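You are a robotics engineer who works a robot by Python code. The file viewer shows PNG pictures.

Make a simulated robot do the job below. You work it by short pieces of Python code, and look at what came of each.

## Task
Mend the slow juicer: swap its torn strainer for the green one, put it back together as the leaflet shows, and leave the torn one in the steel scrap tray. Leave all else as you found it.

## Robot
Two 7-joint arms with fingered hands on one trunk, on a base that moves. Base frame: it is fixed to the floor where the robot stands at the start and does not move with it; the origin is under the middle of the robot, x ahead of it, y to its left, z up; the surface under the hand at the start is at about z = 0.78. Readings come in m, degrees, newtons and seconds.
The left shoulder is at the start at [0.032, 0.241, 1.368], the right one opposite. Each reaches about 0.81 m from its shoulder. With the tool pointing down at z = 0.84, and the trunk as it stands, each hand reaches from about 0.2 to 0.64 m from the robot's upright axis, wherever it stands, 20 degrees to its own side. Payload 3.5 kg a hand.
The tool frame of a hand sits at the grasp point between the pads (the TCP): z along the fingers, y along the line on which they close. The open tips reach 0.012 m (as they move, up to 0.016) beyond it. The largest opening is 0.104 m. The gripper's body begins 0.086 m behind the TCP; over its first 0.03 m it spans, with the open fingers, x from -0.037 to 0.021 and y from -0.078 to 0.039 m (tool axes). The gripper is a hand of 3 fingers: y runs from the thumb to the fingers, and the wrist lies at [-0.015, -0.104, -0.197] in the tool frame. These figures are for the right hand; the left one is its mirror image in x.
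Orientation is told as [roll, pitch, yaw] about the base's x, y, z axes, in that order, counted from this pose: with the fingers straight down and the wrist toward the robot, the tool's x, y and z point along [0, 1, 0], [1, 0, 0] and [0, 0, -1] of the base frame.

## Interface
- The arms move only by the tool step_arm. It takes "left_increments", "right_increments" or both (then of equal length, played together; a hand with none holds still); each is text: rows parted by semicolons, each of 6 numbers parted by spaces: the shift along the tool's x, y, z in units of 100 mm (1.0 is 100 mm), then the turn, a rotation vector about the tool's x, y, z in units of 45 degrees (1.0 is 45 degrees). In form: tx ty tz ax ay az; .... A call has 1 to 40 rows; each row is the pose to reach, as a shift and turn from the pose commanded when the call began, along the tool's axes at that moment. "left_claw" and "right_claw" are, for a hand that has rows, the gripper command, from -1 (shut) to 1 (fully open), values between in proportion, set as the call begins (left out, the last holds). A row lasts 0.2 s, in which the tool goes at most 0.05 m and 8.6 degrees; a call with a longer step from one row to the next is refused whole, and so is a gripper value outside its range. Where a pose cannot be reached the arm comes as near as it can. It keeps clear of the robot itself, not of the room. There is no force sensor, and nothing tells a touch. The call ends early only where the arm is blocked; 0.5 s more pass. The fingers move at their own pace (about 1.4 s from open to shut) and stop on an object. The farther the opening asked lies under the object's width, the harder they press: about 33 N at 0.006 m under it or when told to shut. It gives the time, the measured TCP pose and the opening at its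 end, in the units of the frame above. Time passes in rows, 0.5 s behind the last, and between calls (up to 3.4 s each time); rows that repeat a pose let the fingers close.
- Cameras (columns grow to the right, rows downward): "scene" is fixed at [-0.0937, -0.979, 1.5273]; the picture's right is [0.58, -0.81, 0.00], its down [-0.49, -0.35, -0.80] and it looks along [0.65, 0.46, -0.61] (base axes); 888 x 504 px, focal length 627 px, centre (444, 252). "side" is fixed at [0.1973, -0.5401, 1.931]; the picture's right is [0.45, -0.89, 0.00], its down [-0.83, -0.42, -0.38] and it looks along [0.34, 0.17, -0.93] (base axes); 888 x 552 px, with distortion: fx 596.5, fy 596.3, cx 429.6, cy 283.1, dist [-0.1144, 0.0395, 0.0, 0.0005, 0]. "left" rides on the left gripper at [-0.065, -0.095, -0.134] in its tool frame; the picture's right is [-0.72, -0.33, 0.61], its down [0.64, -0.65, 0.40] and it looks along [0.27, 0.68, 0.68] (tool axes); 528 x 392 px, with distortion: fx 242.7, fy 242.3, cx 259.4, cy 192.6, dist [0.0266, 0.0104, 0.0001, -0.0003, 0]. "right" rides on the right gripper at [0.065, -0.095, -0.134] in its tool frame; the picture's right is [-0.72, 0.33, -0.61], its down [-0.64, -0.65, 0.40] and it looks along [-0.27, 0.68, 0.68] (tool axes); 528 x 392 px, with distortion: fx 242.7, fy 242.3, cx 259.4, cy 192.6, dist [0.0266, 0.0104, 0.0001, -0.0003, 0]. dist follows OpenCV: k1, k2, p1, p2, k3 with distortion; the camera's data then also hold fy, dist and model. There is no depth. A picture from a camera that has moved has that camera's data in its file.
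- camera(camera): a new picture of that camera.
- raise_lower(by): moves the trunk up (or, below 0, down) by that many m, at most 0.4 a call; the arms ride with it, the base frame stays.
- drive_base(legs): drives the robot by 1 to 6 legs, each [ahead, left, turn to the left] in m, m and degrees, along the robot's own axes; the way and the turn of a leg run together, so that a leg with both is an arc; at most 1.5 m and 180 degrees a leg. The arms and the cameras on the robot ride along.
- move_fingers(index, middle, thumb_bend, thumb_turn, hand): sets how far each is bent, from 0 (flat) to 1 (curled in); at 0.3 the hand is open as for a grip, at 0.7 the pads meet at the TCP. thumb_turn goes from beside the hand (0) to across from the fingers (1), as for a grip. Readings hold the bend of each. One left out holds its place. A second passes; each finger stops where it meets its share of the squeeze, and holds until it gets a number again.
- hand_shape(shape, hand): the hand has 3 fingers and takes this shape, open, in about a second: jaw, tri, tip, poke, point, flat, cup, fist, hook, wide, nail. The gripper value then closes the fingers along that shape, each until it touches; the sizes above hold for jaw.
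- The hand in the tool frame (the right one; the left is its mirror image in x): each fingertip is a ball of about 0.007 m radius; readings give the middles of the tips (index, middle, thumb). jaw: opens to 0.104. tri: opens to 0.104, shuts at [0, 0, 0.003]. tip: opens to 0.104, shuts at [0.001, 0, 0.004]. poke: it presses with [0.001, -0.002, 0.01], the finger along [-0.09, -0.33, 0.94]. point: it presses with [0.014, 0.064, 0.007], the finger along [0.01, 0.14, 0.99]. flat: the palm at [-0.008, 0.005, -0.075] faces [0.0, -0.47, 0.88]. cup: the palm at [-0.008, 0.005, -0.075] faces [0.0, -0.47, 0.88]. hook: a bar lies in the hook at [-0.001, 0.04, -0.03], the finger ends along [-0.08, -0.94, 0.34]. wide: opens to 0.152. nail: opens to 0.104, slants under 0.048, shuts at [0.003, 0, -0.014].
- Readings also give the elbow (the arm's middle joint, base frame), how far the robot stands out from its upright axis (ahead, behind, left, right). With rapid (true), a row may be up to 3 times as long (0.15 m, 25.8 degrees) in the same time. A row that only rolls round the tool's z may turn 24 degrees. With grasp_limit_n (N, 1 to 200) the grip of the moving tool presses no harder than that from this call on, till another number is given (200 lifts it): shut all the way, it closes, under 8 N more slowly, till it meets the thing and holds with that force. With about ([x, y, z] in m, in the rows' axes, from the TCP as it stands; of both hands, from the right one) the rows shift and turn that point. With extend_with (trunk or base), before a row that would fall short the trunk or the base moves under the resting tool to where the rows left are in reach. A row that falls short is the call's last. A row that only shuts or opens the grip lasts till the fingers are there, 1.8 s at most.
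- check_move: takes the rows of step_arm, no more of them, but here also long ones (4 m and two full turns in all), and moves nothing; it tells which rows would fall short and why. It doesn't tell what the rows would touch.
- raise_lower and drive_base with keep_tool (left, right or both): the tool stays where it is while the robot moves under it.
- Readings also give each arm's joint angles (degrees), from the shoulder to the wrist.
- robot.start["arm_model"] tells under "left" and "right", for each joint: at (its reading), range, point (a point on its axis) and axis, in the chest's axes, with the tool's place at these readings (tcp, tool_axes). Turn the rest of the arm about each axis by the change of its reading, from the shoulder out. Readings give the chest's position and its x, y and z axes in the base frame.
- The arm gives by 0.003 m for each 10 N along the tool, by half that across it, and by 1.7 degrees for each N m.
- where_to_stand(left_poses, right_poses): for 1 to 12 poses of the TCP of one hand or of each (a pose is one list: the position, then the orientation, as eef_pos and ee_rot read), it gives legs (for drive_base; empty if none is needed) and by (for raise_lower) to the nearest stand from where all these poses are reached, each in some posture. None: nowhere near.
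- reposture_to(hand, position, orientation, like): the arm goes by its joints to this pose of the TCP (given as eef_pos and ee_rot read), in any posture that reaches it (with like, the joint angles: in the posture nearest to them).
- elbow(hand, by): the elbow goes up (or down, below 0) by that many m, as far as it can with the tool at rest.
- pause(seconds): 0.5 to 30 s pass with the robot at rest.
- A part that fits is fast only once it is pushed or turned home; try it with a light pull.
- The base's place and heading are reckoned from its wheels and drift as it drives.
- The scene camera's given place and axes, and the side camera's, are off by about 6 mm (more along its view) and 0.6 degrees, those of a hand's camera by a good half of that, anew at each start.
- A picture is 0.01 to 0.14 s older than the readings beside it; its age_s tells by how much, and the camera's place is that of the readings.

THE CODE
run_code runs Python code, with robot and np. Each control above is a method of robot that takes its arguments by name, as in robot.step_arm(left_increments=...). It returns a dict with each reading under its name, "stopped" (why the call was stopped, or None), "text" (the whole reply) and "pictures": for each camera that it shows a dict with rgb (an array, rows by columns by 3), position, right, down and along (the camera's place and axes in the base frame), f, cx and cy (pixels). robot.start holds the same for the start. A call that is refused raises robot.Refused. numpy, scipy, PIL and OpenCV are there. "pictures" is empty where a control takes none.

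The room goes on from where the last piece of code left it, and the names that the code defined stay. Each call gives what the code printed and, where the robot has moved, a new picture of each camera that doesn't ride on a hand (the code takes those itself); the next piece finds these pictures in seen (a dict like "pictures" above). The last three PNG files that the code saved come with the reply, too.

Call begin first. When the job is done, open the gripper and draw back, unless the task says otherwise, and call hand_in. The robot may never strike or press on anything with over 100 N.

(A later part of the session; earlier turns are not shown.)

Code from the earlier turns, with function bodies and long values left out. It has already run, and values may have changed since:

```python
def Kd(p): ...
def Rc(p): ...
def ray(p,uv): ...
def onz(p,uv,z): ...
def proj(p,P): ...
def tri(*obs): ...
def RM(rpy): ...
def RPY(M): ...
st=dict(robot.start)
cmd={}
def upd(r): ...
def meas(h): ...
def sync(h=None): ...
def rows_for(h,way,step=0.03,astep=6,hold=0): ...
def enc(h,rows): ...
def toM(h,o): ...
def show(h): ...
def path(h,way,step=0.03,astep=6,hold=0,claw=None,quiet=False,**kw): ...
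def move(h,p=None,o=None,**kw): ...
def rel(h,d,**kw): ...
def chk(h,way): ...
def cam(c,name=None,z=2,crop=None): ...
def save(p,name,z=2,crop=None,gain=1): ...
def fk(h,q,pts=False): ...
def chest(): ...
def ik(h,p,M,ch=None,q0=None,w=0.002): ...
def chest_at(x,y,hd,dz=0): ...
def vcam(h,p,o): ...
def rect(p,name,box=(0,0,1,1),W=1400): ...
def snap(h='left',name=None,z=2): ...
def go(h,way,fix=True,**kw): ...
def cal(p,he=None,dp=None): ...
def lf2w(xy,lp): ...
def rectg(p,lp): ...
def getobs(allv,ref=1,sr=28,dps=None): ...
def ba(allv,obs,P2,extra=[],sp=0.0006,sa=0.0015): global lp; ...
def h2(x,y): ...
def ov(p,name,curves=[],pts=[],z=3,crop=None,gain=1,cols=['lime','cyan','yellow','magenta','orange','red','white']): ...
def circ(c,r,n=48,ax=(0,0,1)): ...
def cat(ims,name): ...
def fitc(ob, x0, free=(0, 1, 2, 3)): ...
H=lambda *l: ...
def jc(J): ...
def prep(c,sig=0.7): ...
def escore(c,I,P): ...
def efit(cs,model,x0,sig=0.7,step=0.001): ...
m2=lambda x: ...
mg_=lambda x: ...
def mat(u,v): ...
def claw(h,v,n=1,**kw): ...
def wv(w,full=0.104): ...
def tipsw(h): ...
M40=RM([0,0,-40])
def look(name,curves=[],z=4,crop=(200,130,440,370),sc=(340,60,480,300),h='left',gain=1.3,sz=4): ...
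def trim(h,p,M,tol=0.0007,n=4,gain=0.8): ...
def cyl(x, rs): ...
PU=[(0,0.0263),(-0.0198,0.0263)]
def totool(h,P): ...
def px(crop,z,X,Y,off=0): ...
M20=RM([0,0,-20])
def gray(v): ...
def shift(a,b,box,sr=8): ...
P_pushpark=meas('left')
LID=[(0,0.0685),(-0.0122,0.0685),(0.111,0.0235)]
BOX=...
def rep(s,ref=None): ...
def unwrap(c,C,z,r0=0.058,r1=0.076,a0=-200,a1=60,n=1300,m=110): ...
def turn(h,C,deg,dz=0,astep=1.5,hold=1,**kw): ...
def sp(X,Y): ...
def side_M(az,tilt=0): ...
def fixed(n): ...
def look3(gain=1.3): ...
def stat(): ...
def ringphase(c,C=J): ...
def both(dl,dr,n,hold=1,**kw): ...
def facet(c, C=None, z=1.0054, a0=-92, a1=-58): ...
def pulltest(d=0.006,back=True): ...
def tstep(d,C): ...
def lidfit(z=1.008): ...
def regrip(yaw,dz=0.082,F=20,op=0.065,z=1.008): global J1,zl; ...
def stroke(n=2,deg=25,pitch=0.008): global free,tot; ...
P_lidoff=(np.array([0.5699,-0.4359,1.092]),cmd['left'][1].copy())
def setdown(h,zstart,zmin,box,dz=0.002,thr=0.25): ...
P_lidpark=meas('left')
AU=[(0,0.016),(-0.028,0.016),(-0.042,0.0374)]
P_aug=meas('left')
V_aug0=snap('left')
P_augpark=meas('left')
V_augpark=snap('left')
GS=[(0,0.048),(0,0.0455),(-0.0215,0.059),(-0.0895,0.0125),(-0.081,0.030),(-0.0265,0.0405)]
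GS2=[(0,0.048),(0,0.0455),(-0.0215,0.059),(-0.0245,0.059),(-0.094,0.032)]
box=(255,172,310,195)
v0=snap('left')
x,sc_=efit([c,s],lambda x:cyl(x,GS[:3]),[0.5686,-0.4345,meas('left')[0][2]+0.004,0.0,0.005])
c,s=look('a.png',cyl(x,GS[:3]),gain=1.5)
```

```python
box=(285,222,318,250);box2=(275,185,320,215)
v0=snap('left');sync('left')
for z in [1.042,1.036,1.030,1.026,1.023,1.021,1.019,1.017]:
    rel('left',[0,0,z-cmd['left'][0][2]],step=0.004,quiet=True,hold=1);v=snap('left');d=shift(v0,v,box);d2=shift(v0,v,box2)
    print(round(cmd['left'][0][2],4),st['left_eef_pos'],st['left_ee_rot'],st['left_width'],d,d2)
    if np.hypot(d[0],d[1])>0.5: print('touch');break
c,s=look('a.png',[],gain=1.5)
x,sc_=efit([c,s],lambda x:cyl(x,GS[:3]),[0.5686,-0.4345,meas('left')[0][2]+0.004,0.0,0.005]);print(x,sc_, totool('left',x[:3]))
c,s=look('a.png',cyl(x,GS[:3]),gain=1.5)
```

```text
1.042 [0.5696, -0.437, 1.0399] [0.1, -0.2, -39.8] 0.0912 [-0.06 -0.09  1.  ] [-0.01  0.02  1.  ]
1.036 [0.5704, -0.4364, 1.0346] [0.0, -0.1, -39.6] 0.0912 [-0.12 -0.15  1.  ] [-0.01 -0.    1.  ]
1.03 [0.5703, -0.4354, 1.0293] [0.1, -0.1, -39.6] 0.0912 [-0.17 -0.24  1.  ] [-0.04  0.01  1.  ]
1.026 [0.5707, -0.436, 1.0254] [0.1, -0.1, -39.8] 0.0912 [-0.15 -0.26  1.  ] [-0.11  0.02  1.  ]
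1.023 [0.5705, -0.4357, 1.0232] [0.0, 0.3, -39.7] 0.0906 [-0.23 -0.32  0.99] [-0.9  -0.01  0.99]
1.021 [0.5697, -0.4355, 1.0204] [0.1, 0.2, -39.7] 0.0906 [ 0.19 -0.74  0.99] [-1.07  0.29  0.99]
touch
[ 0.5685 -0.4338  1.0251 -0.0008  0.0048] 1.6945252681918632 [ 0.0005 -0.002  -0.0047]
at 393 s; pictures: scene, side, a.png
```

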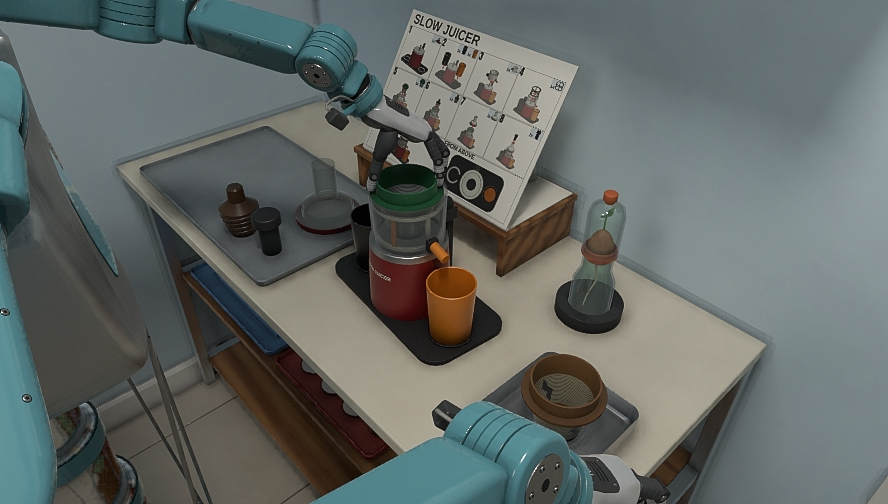

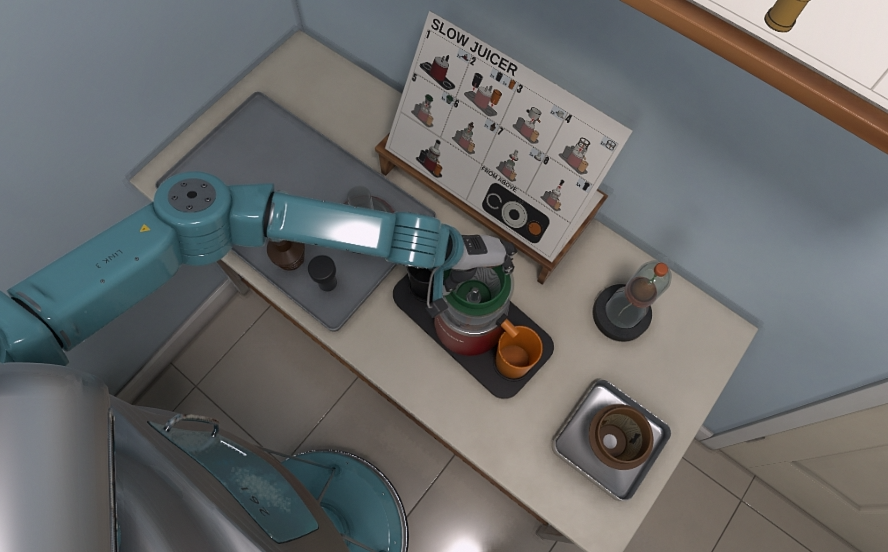

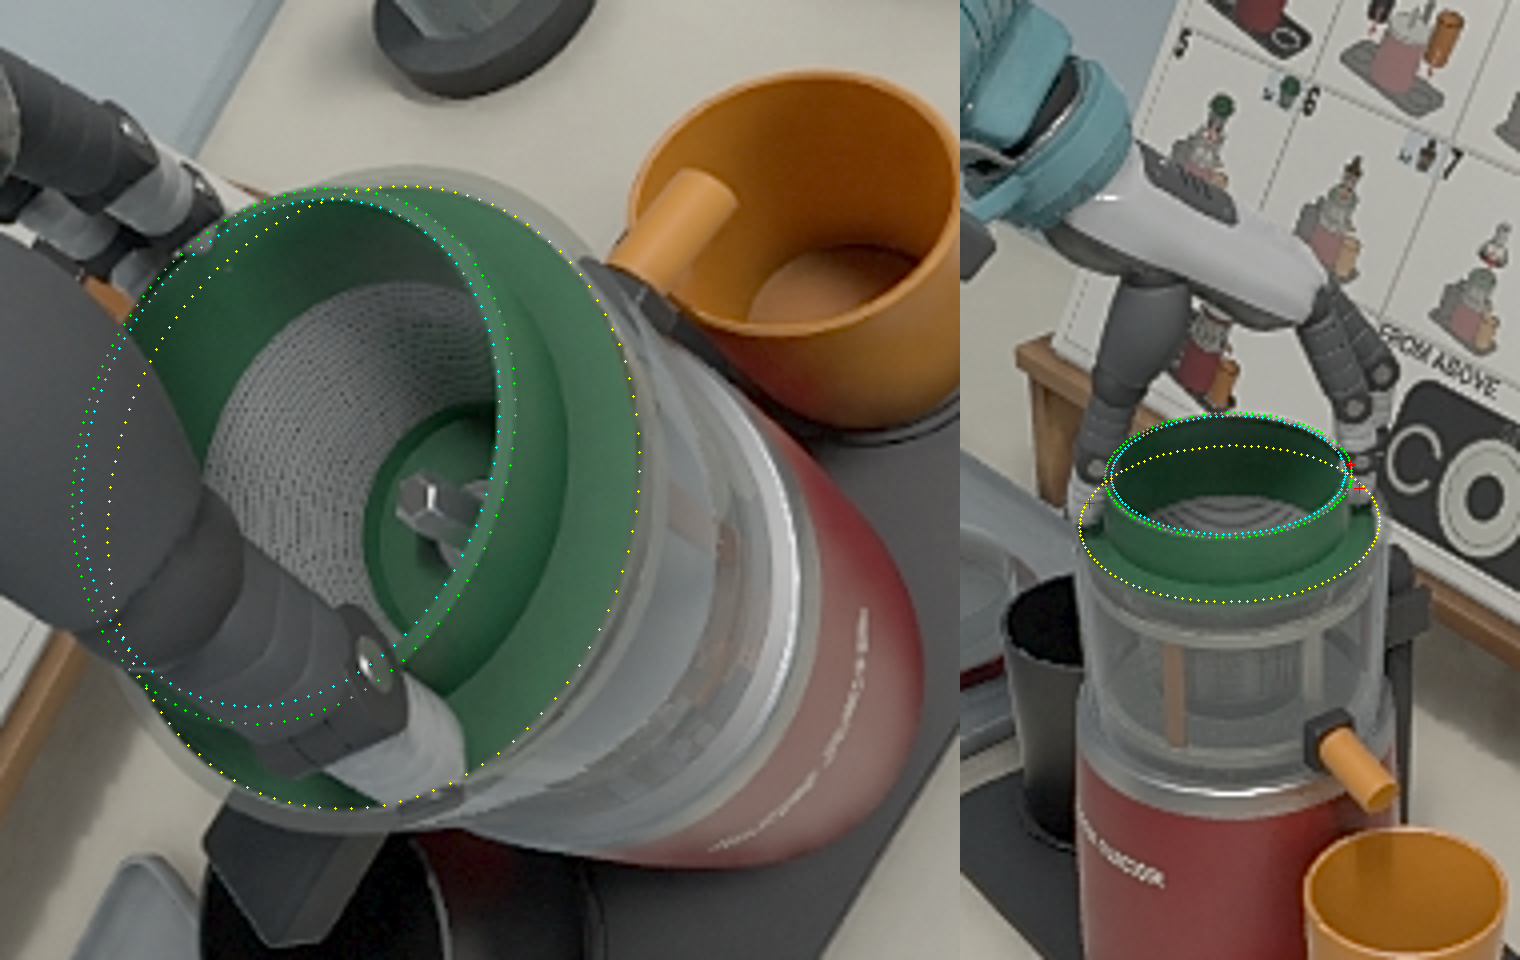

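```python
s0=s
for z in [1.019,1.017]:
    rel('left',[0,0,z-cmd['left'][0][2]],step=0.004,quiet=True,hold=1);v=snap('left');d=shift(v0,v,box);d2=shift(v0,v,box2)
    c,s=look('a.png',[],gain=1.5)
    x,sc_=efit([c,s],lambda x:cyl(x,GS[:3]),[0.5686,-0.4345,meas('left')[0][2]+0.004,0.0,0.005])
    print(round(cmd['left'][0][2],4),st['left_eef_pos'],st['left_ee_rot'],st['left_width'],d,d2,x,shift(s0,s,(385,185,430,205)))
    if np.hypot(d[0],d[1])>1.6: print('touch');break
c,s=look('a.png',cyl(x,GS[:3]),gain=1.5)
```

```text
1.019 [0.5699, -0.4352, 1.0177] [0.1, 0.3, -39.7] 0.0903 [ 0.2  -0.96  0.99] [-0.69 -0.01  0.99] [ 0.5677 -0.4335  1.0236  0.0014  0.0078] [-0.47  1.38  0.93]
1.017 [0.5695, -0.4369, 1.0167] [0.1, 0.3, -39.7] 0.0903 [ 0.25 -0.96  0.98] [-0.75  0.01  0.99] [ 0.5681 -0.4333  1.0226  0.0034  0.0115] [-0.17  1.93  0.99]
at 394 s; pictures: scene, side, a.png
```

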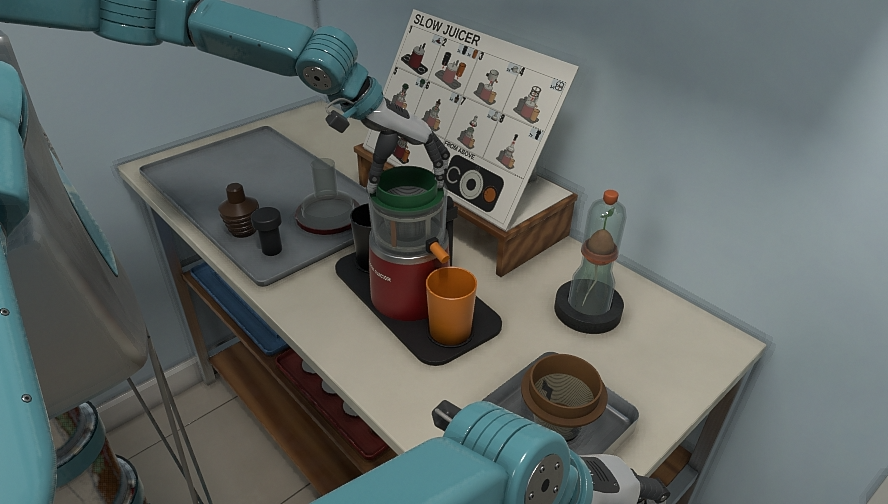

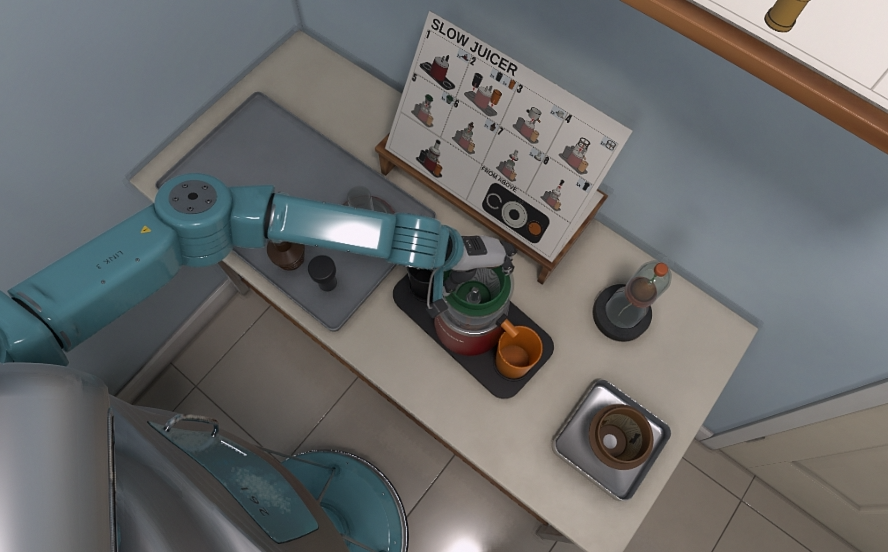

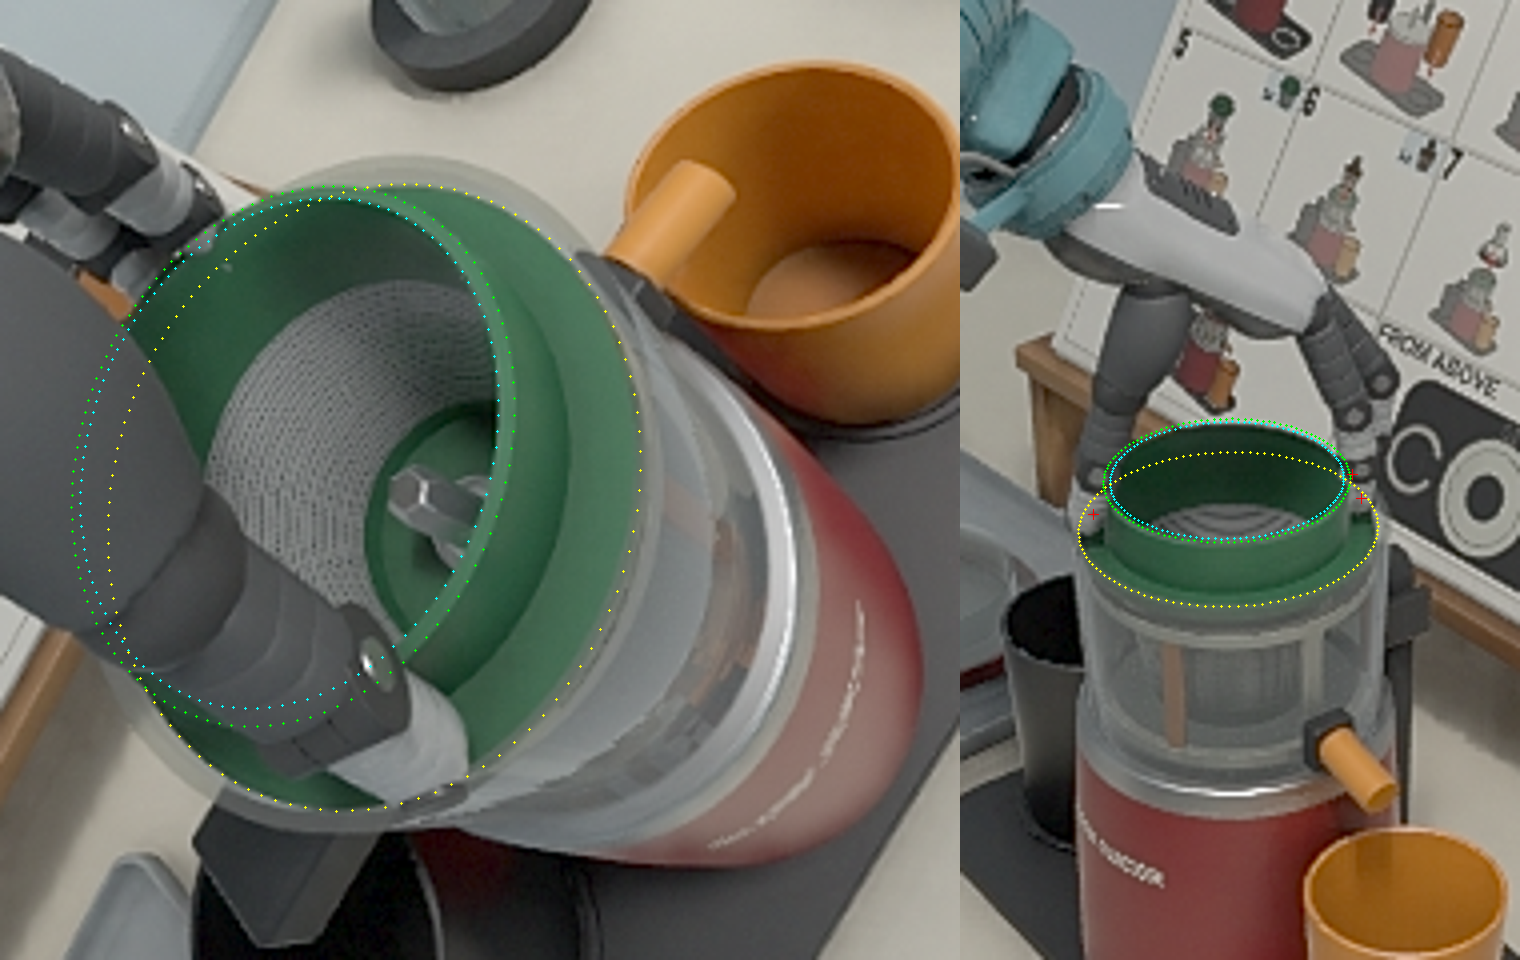

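```python
for z in [1.0155,1.014]:
    rel('left',[0,0,z-cmd['left'][0][2]],step=0.004,quiet=True,hold=1);v=snap('left');d=shift(v0,v,box);d2=shift(v0,v,box2)
    c,s=look('a.png',[],gain=1.5)
    x,sc_=efit([c,s],lambda x:cyl(x,GS[:3]),[0.568,-0.4345,1.021,0.0,0.005])
    print(round(cmd['left'][0][2],4),st['left_eef_pos'],st['left_ee_rot'],st['left_width'],d,d2,x,shift(s0,s,(385,185,430,205)))
    if np.hypot(d[0],d[1])>1.6: print('touch');break
claw('left',wv(0.122,0.152),5)
sync('left')
c,s=look('a.png',[],gain=1.5)
x,sc_=efit([c,s],lambda x:cyl(x,GS[:3]),[0.568,-0.4345,1.021,0.0,0.005]);print(x,shift(s0,s,(385,185,430,205)))
c,s=look('a.png',cyl(x,GS[:3]),gain=1.5);rep(s)
```

```text
1.0155 [0.5703, -0.4352, 1.0149] [0.1, 0.3, -39.7] 0.0903 [ 1.11 -1.81  0.98] [-0.83  0.03  0.99] [ 0.5681 -0.4333  1.0205  0.0028  0.0057] [-0.04  2.86  0.98]
touch
left w 0.1218 bend [0.25, 0.25, 0.0, 1.0] tips [[-0.0057, 0.0677, -0.0018], [0.0115, 0.0679, -0.0008], [-0.0001, -0.0685, -0.0037]] pos [0.5704, -0.4354, 1.0149] [0.1, 0.3, -39.7] None
[ 0.5696 -0.4348  1.0193 -0.0008 -0.0119] [0.79 3.13 0.96]
{'ringL': (-3.35, 0.98, 0.76), 'ringR': (0.21, -0.14, 0.84), 'ringF': (3.23, -10.55, 0.55), 'spout': (0.45, -0.96, 0.95), 'fork': (0.1, -0.2, 0.98), 'body': (-0.04, -0.03, 1.0), 'wiper': (1.41, -0.37, 0.89)}
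at 397 s; pictures: scene, side, a.png
```

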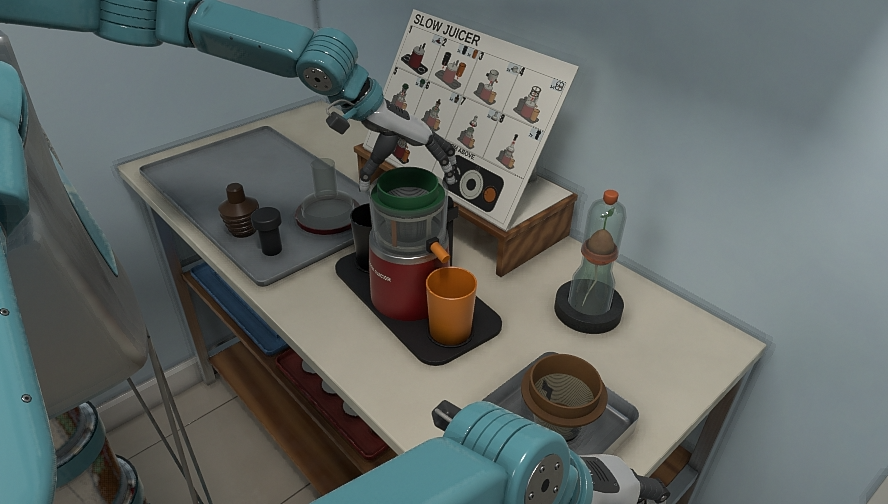

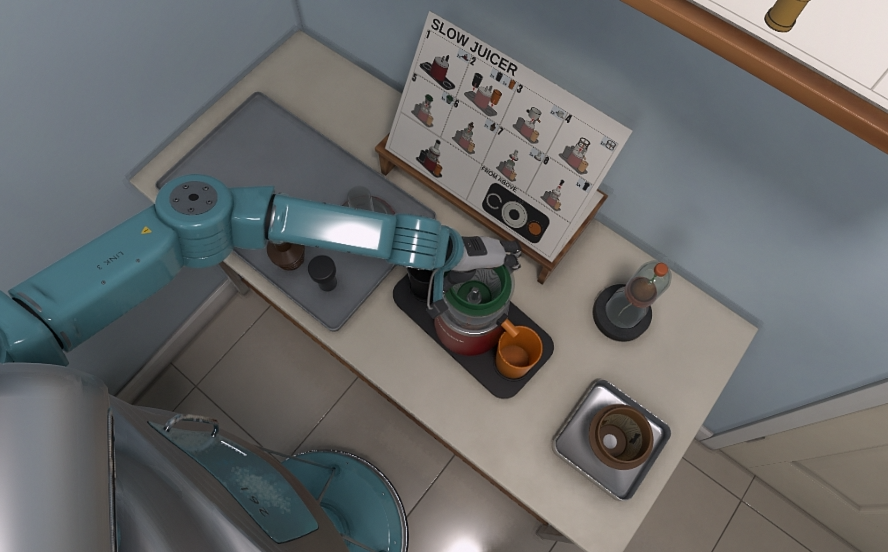

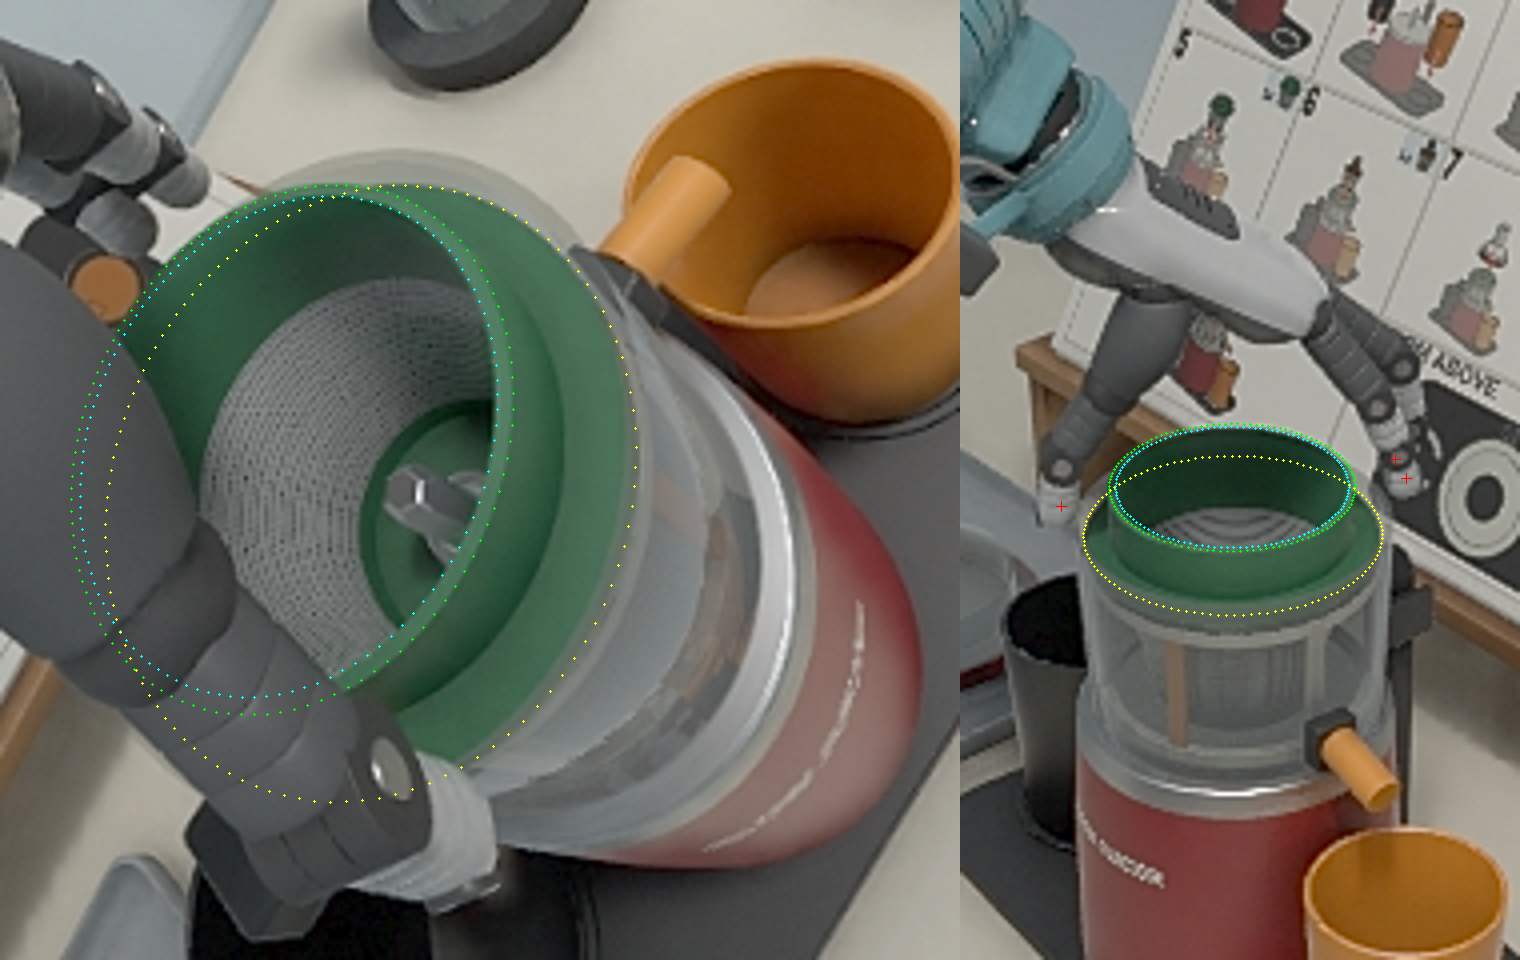

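```python
go('left',(np.array([0.566,-0.435,1.11]),M40),step=0.02)
upd(robot.hand_shape(shape='jaw',hand='left'))
c,s=look('a.png',[],gain=1.5)
x,sc_=efit([c,s],lambda x:cyl(x,GS[:3]),[0.568,-0.4345,1.021,0.0,0.0]);print(x,sc_)
c,s=look('a.png',cyl(x,GS[:3]),gain=1.5,crop=(240,150,440,350));rep(s)
Vgs=c;Sgs=s;GSx=x
from PIL import Image
sd=fixed('side')
Image.fromarray(sd['rgb'][5:260,380:640]).resize((1300,1275),Image.LANCZOS).save('b.png')
```

```text
left pos [ 0.5655 -0.4351  1.1091] rot [0.1, 0.2, -40.1] w 0.1218 err [-0.5 -0.1 -0.9] q [81.8, 9.7, -86.1, 73.0, 56.9, -59.4, 40.2] elb [0.3897, -0.0954, 1.3167] t 399.6
[ 0.5681 -0.4352  1.0192 -0.0111  0.0068] 1.6887945034443201
{'ringL': (-0.0, 0.04, 0.81), 'ringR': (0.18, -0.11, 0.85), 'ringF': (2.94, -10.51, 0.55), 'spout': (0.39, -0.98, 0.95), 'fork': (0.11, -0.2, 0.98), 'body': (-0.04, -0.03, 1.0), 'wiper': (1.47, -0.4, 0.89)}
at 405 s; pictures: scene, side, a.png, b.png
```

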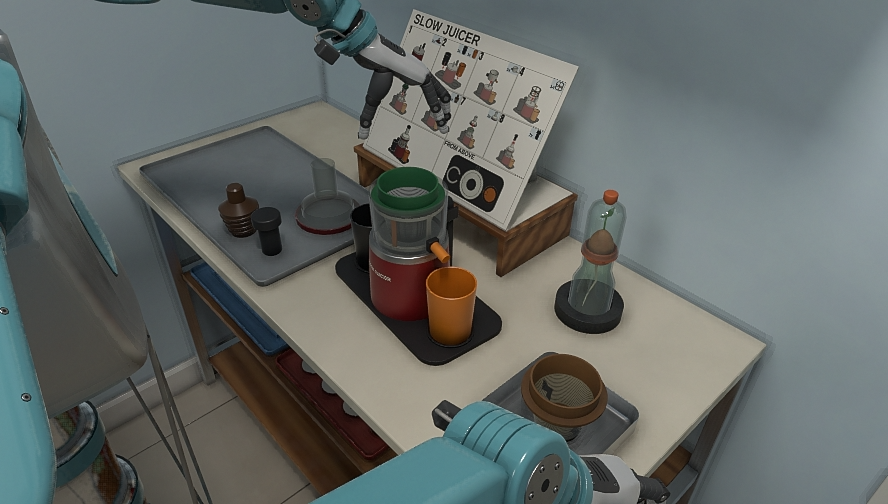

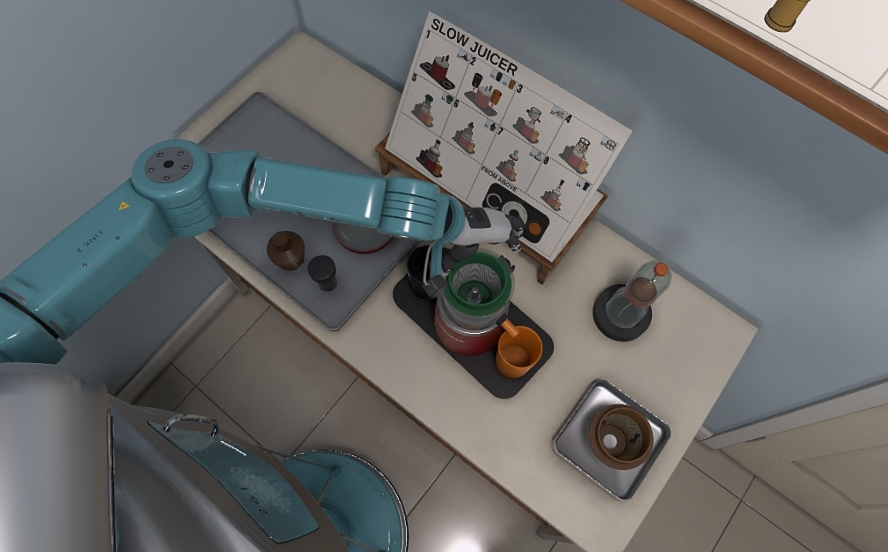

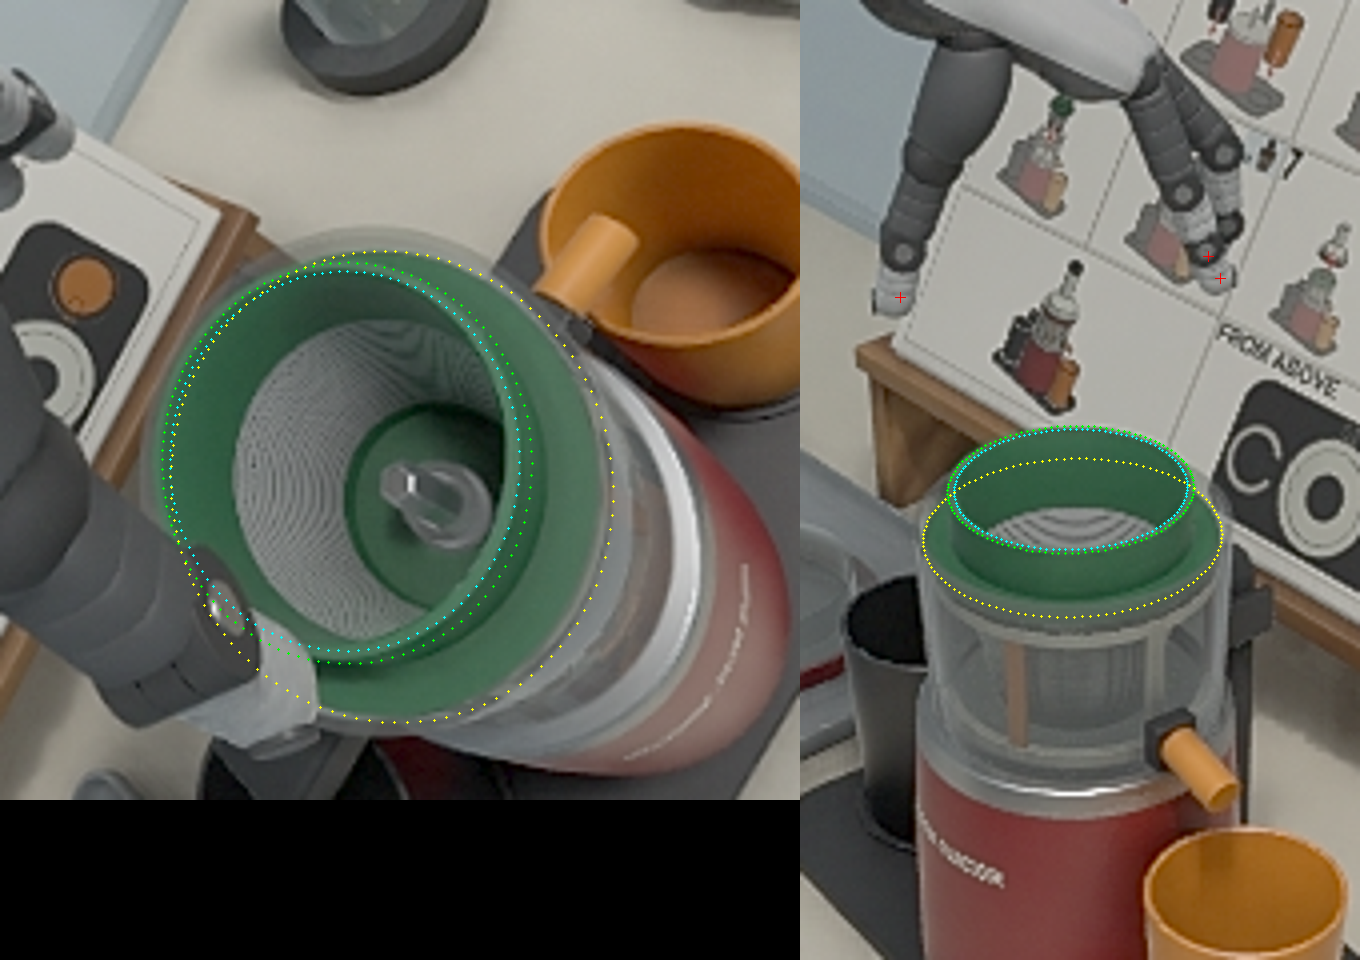

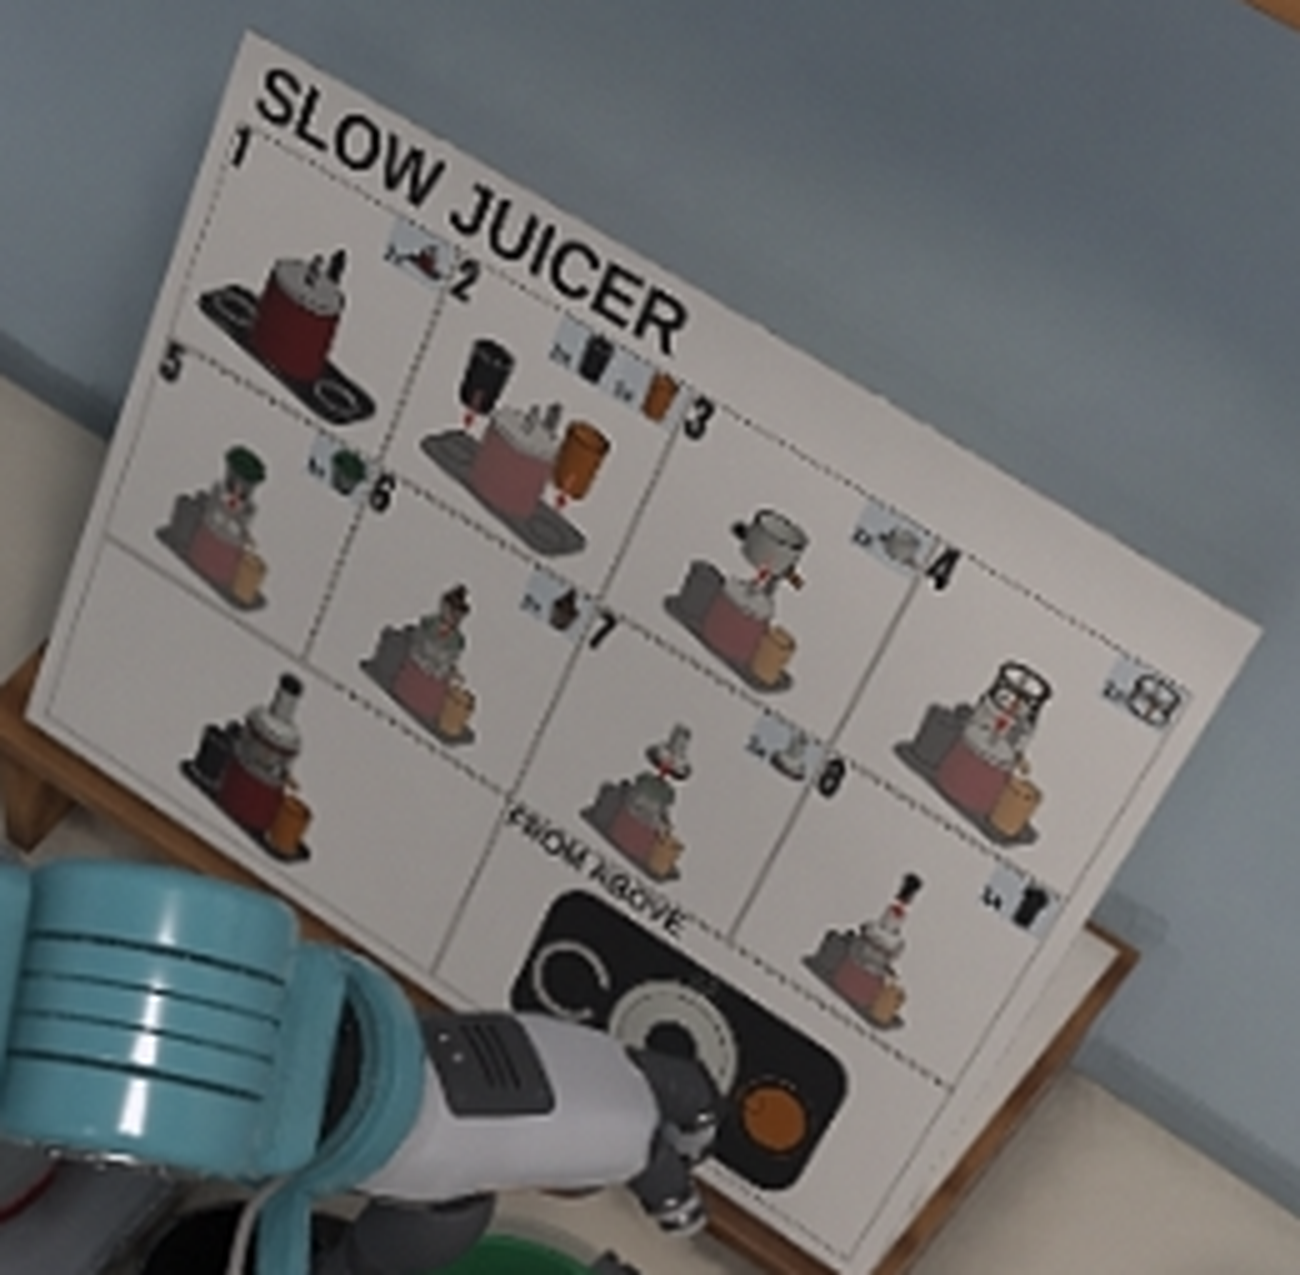

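```python
print(P_augpark, P_aug, P_lidpark, P_lidoff, P_pushpark)
pa=np.array(P_augpark[0]) if isinstance(P_augpark,tuple) else np.array(P_augpark)
print(pa)
go('left',[(np.array([0.555,-0.40,1.13]),M40),(np.array([0.53,-0.15,1.10]),M20),(np.r_[pa[:2],1.02],M20)],step=0.03)
claw('left',wv(0.048),4)
go('left',(np.r_[pa[:2],0.92],M20),step=0.02)
c,s=look('a.png',[],gain=1.5,sc=(180,100,320,300))
x,sc_=efit([c,s],lambda x:cyl([*x,0,0],AU),[pa[0],pa[1]+0.002,pa[2]+0.013]);print(x,sc_)
c,s=look('a.png',cyl([*x,0,0],AU),gain=1.5,sc=(180,100,320,300))
```

```text
(array([ 0.5228, -0.043 ,  0.8782]), array([[ 0.3437,  0.9391, -0.001 ],
       [ 0.9391, -0.3437,  0.0022],
       [ 0.0017, -0.0017, -1.    ]])) (array([ 0.5666, -0.4371,  1.0272]), array([[ 0.6441,  0.7649,  0.    ],
       [ 0.7649, -0.6441,  0.    ],
       [ 0.    ,  0.    , -1.    ]])) (array([ 0.6662, -0.1389,  0.8816]), array([[ 0.3437,  0.9391, -0.0016],
       [ 0.9391, -0.3437,  0.0006],
       [ 0.    , -0.0017, -1.    ]])) (array([ 0.5699, -0.4359,  1.092 ]), array([[ 0.5764,  0.8171, -0.0023],
       [ 0.8171, -0.5764,  0.0059],
       [ 0.0035, -0.0052, -1.    ]])) (array([ 0.5149, -0.1381,  0.8587]), array([[ 0.3404,  0.9403, -0.0051],
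       [ 0.9403, -0.3404, -0.0037],
       [-0.0052, -0.0035, -1.    ]]))
[ 0.5228 -0.043   0.8782]
left pos [ 0.5223 -0.0436  1.0183] rot [-0.2, -0.1, -19.9] w 0.0975 err [-0.5 -0.6 -1.7] q [65.2, 73.3, -88.9, 111.3, 44.7, -41.0, 48.7] elb [0.2483, 0.1969, 1.3188] t 411.7
left w 0.0482 bend [0.52, 0.51, 0.52, 1.0] tips [[-0.0063, 0.0304, 0.0036], [0.0114, 0.0316, 0.0046], [0.0003, -0.0324, 0.0034]] pos [0.5222, -0.0433, 1.0183] [-0.1, -0.1, -19.9] None
left pos [ 0.5235 -0.0422  0.9204] rot [-0.2, -0.1, -19.9] w 0.0482 err [0.7 0.8 0.4] q [55.9, 65.0, -92.7, 98.0, 29.8, -30.3, 59.2] elb [0.2669, 0.1712, 1.2784] t 415.3
[ 0.5228 -0.0376  0.885 ] 1.7611143049359166
at 415 s; pictures: scene, side, a.png
```

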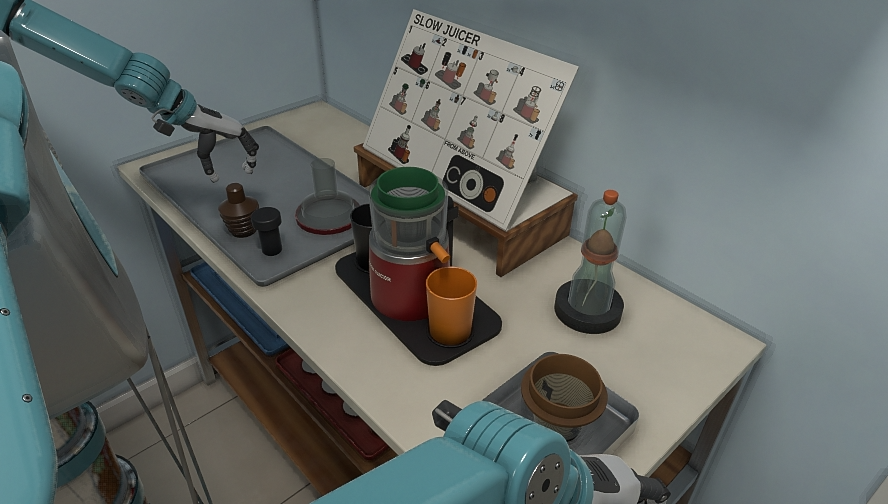

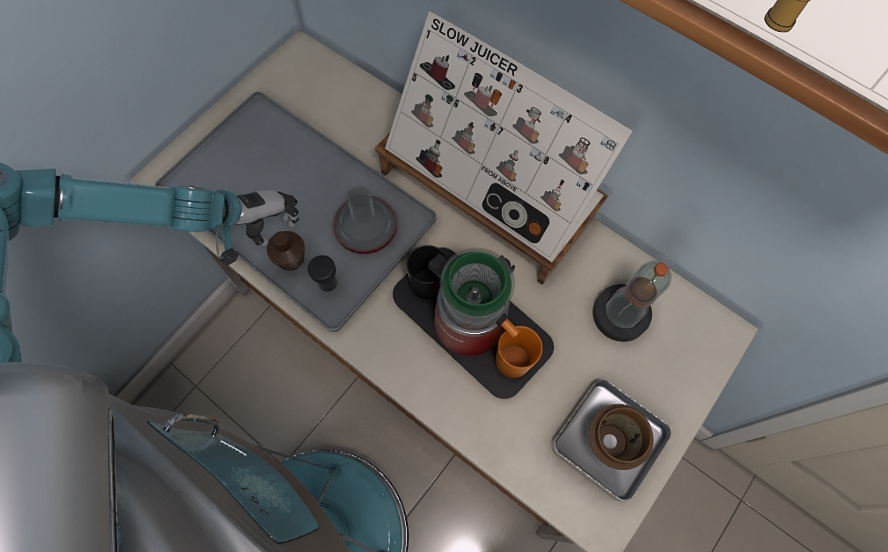

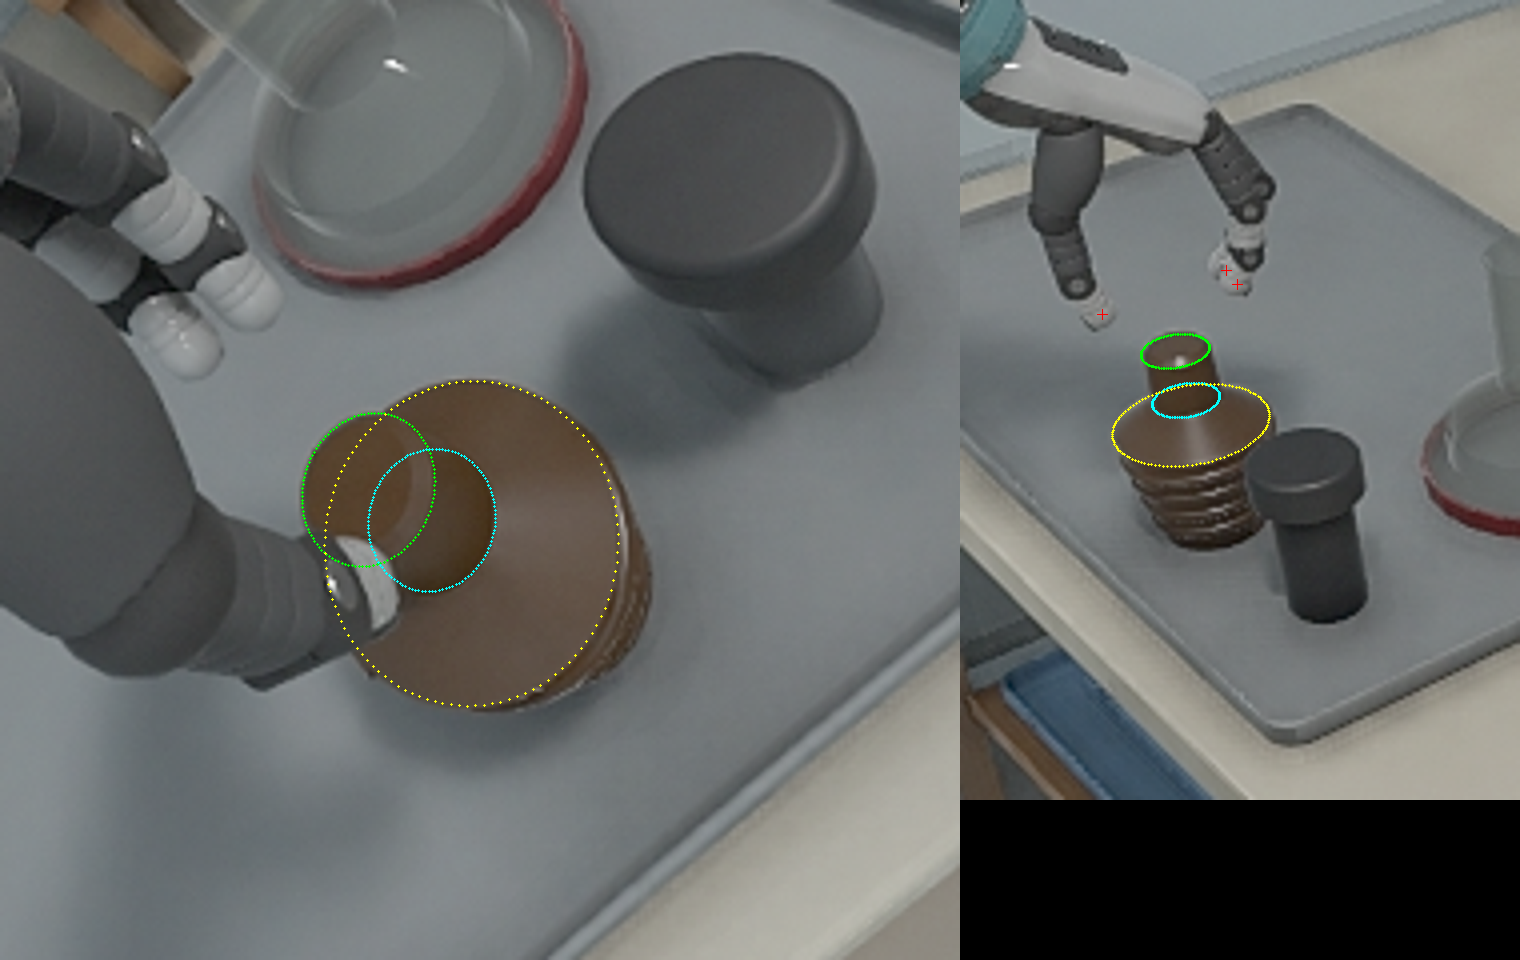

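```python
go('left',(pa,M20),step=0.01,fix=False);trim('left',pa,M20,tol=0.001,n=3)
c,s=look('a.png',[],gain=1.5,sc=(180,100,320,300))
print('vs park',shift(V_augpark,c,(262,215,300,255)),shift(V_augpark,c,(280,200,345,290)),'vs aug0',shift(V_aug0,c,(262,215,300,255)))
x,sc_=efit([c,s],lambda x:cyl([*x,0,0],AU),[pa[0],pa[1]+0.002,pa[2]+0.011]);print(x,sc_,totool('left',x))
cat([ov(cal(V_aug0),None,[],z=3,crop=(200,130,400,370),gain=1.6),ov(cal(V_augpark),None,[],z=3,crop=(200,130,400,370),gain=1.6),ov(c,None,cyl([*x,0,0],AU),z=3,crop=(200,130,400,370),gain=1.6)],'a.png')
```

```text
left pos [ 0.5229 -0.0431  0.8777] rot [0.2, 0.3, -19.9] w 0.0482 err [ 0.1 -0.1 -0.5] q [50.2, 60.0, -91.2, 90.5, 24.3, -27.0, 62.3] elb [0.2699, 0.1536, 1.2483] t 416.7
  trim [ 0.1 -0.3 -0.4] [0.2, 0.3, -19.9]
  trim [-0.7 -2.4  1.6] [-0.1, -0.2, -20.4]
  trim [ 1.   2.1 -1.2] [-0.3, -0.2, -20.0]
vs park [ 2.37 -1.2   0.98] [-0.26 -0.61  0.93] vs aug0 [ 4.02 -2.14  0.6 ]
[ 0.5227 -0.039   0.886 ] 1.7180611092371267 [ 0.0014 -0.0016 -0.009 ]
at 418 s; pictures: scene, side, a.png
```

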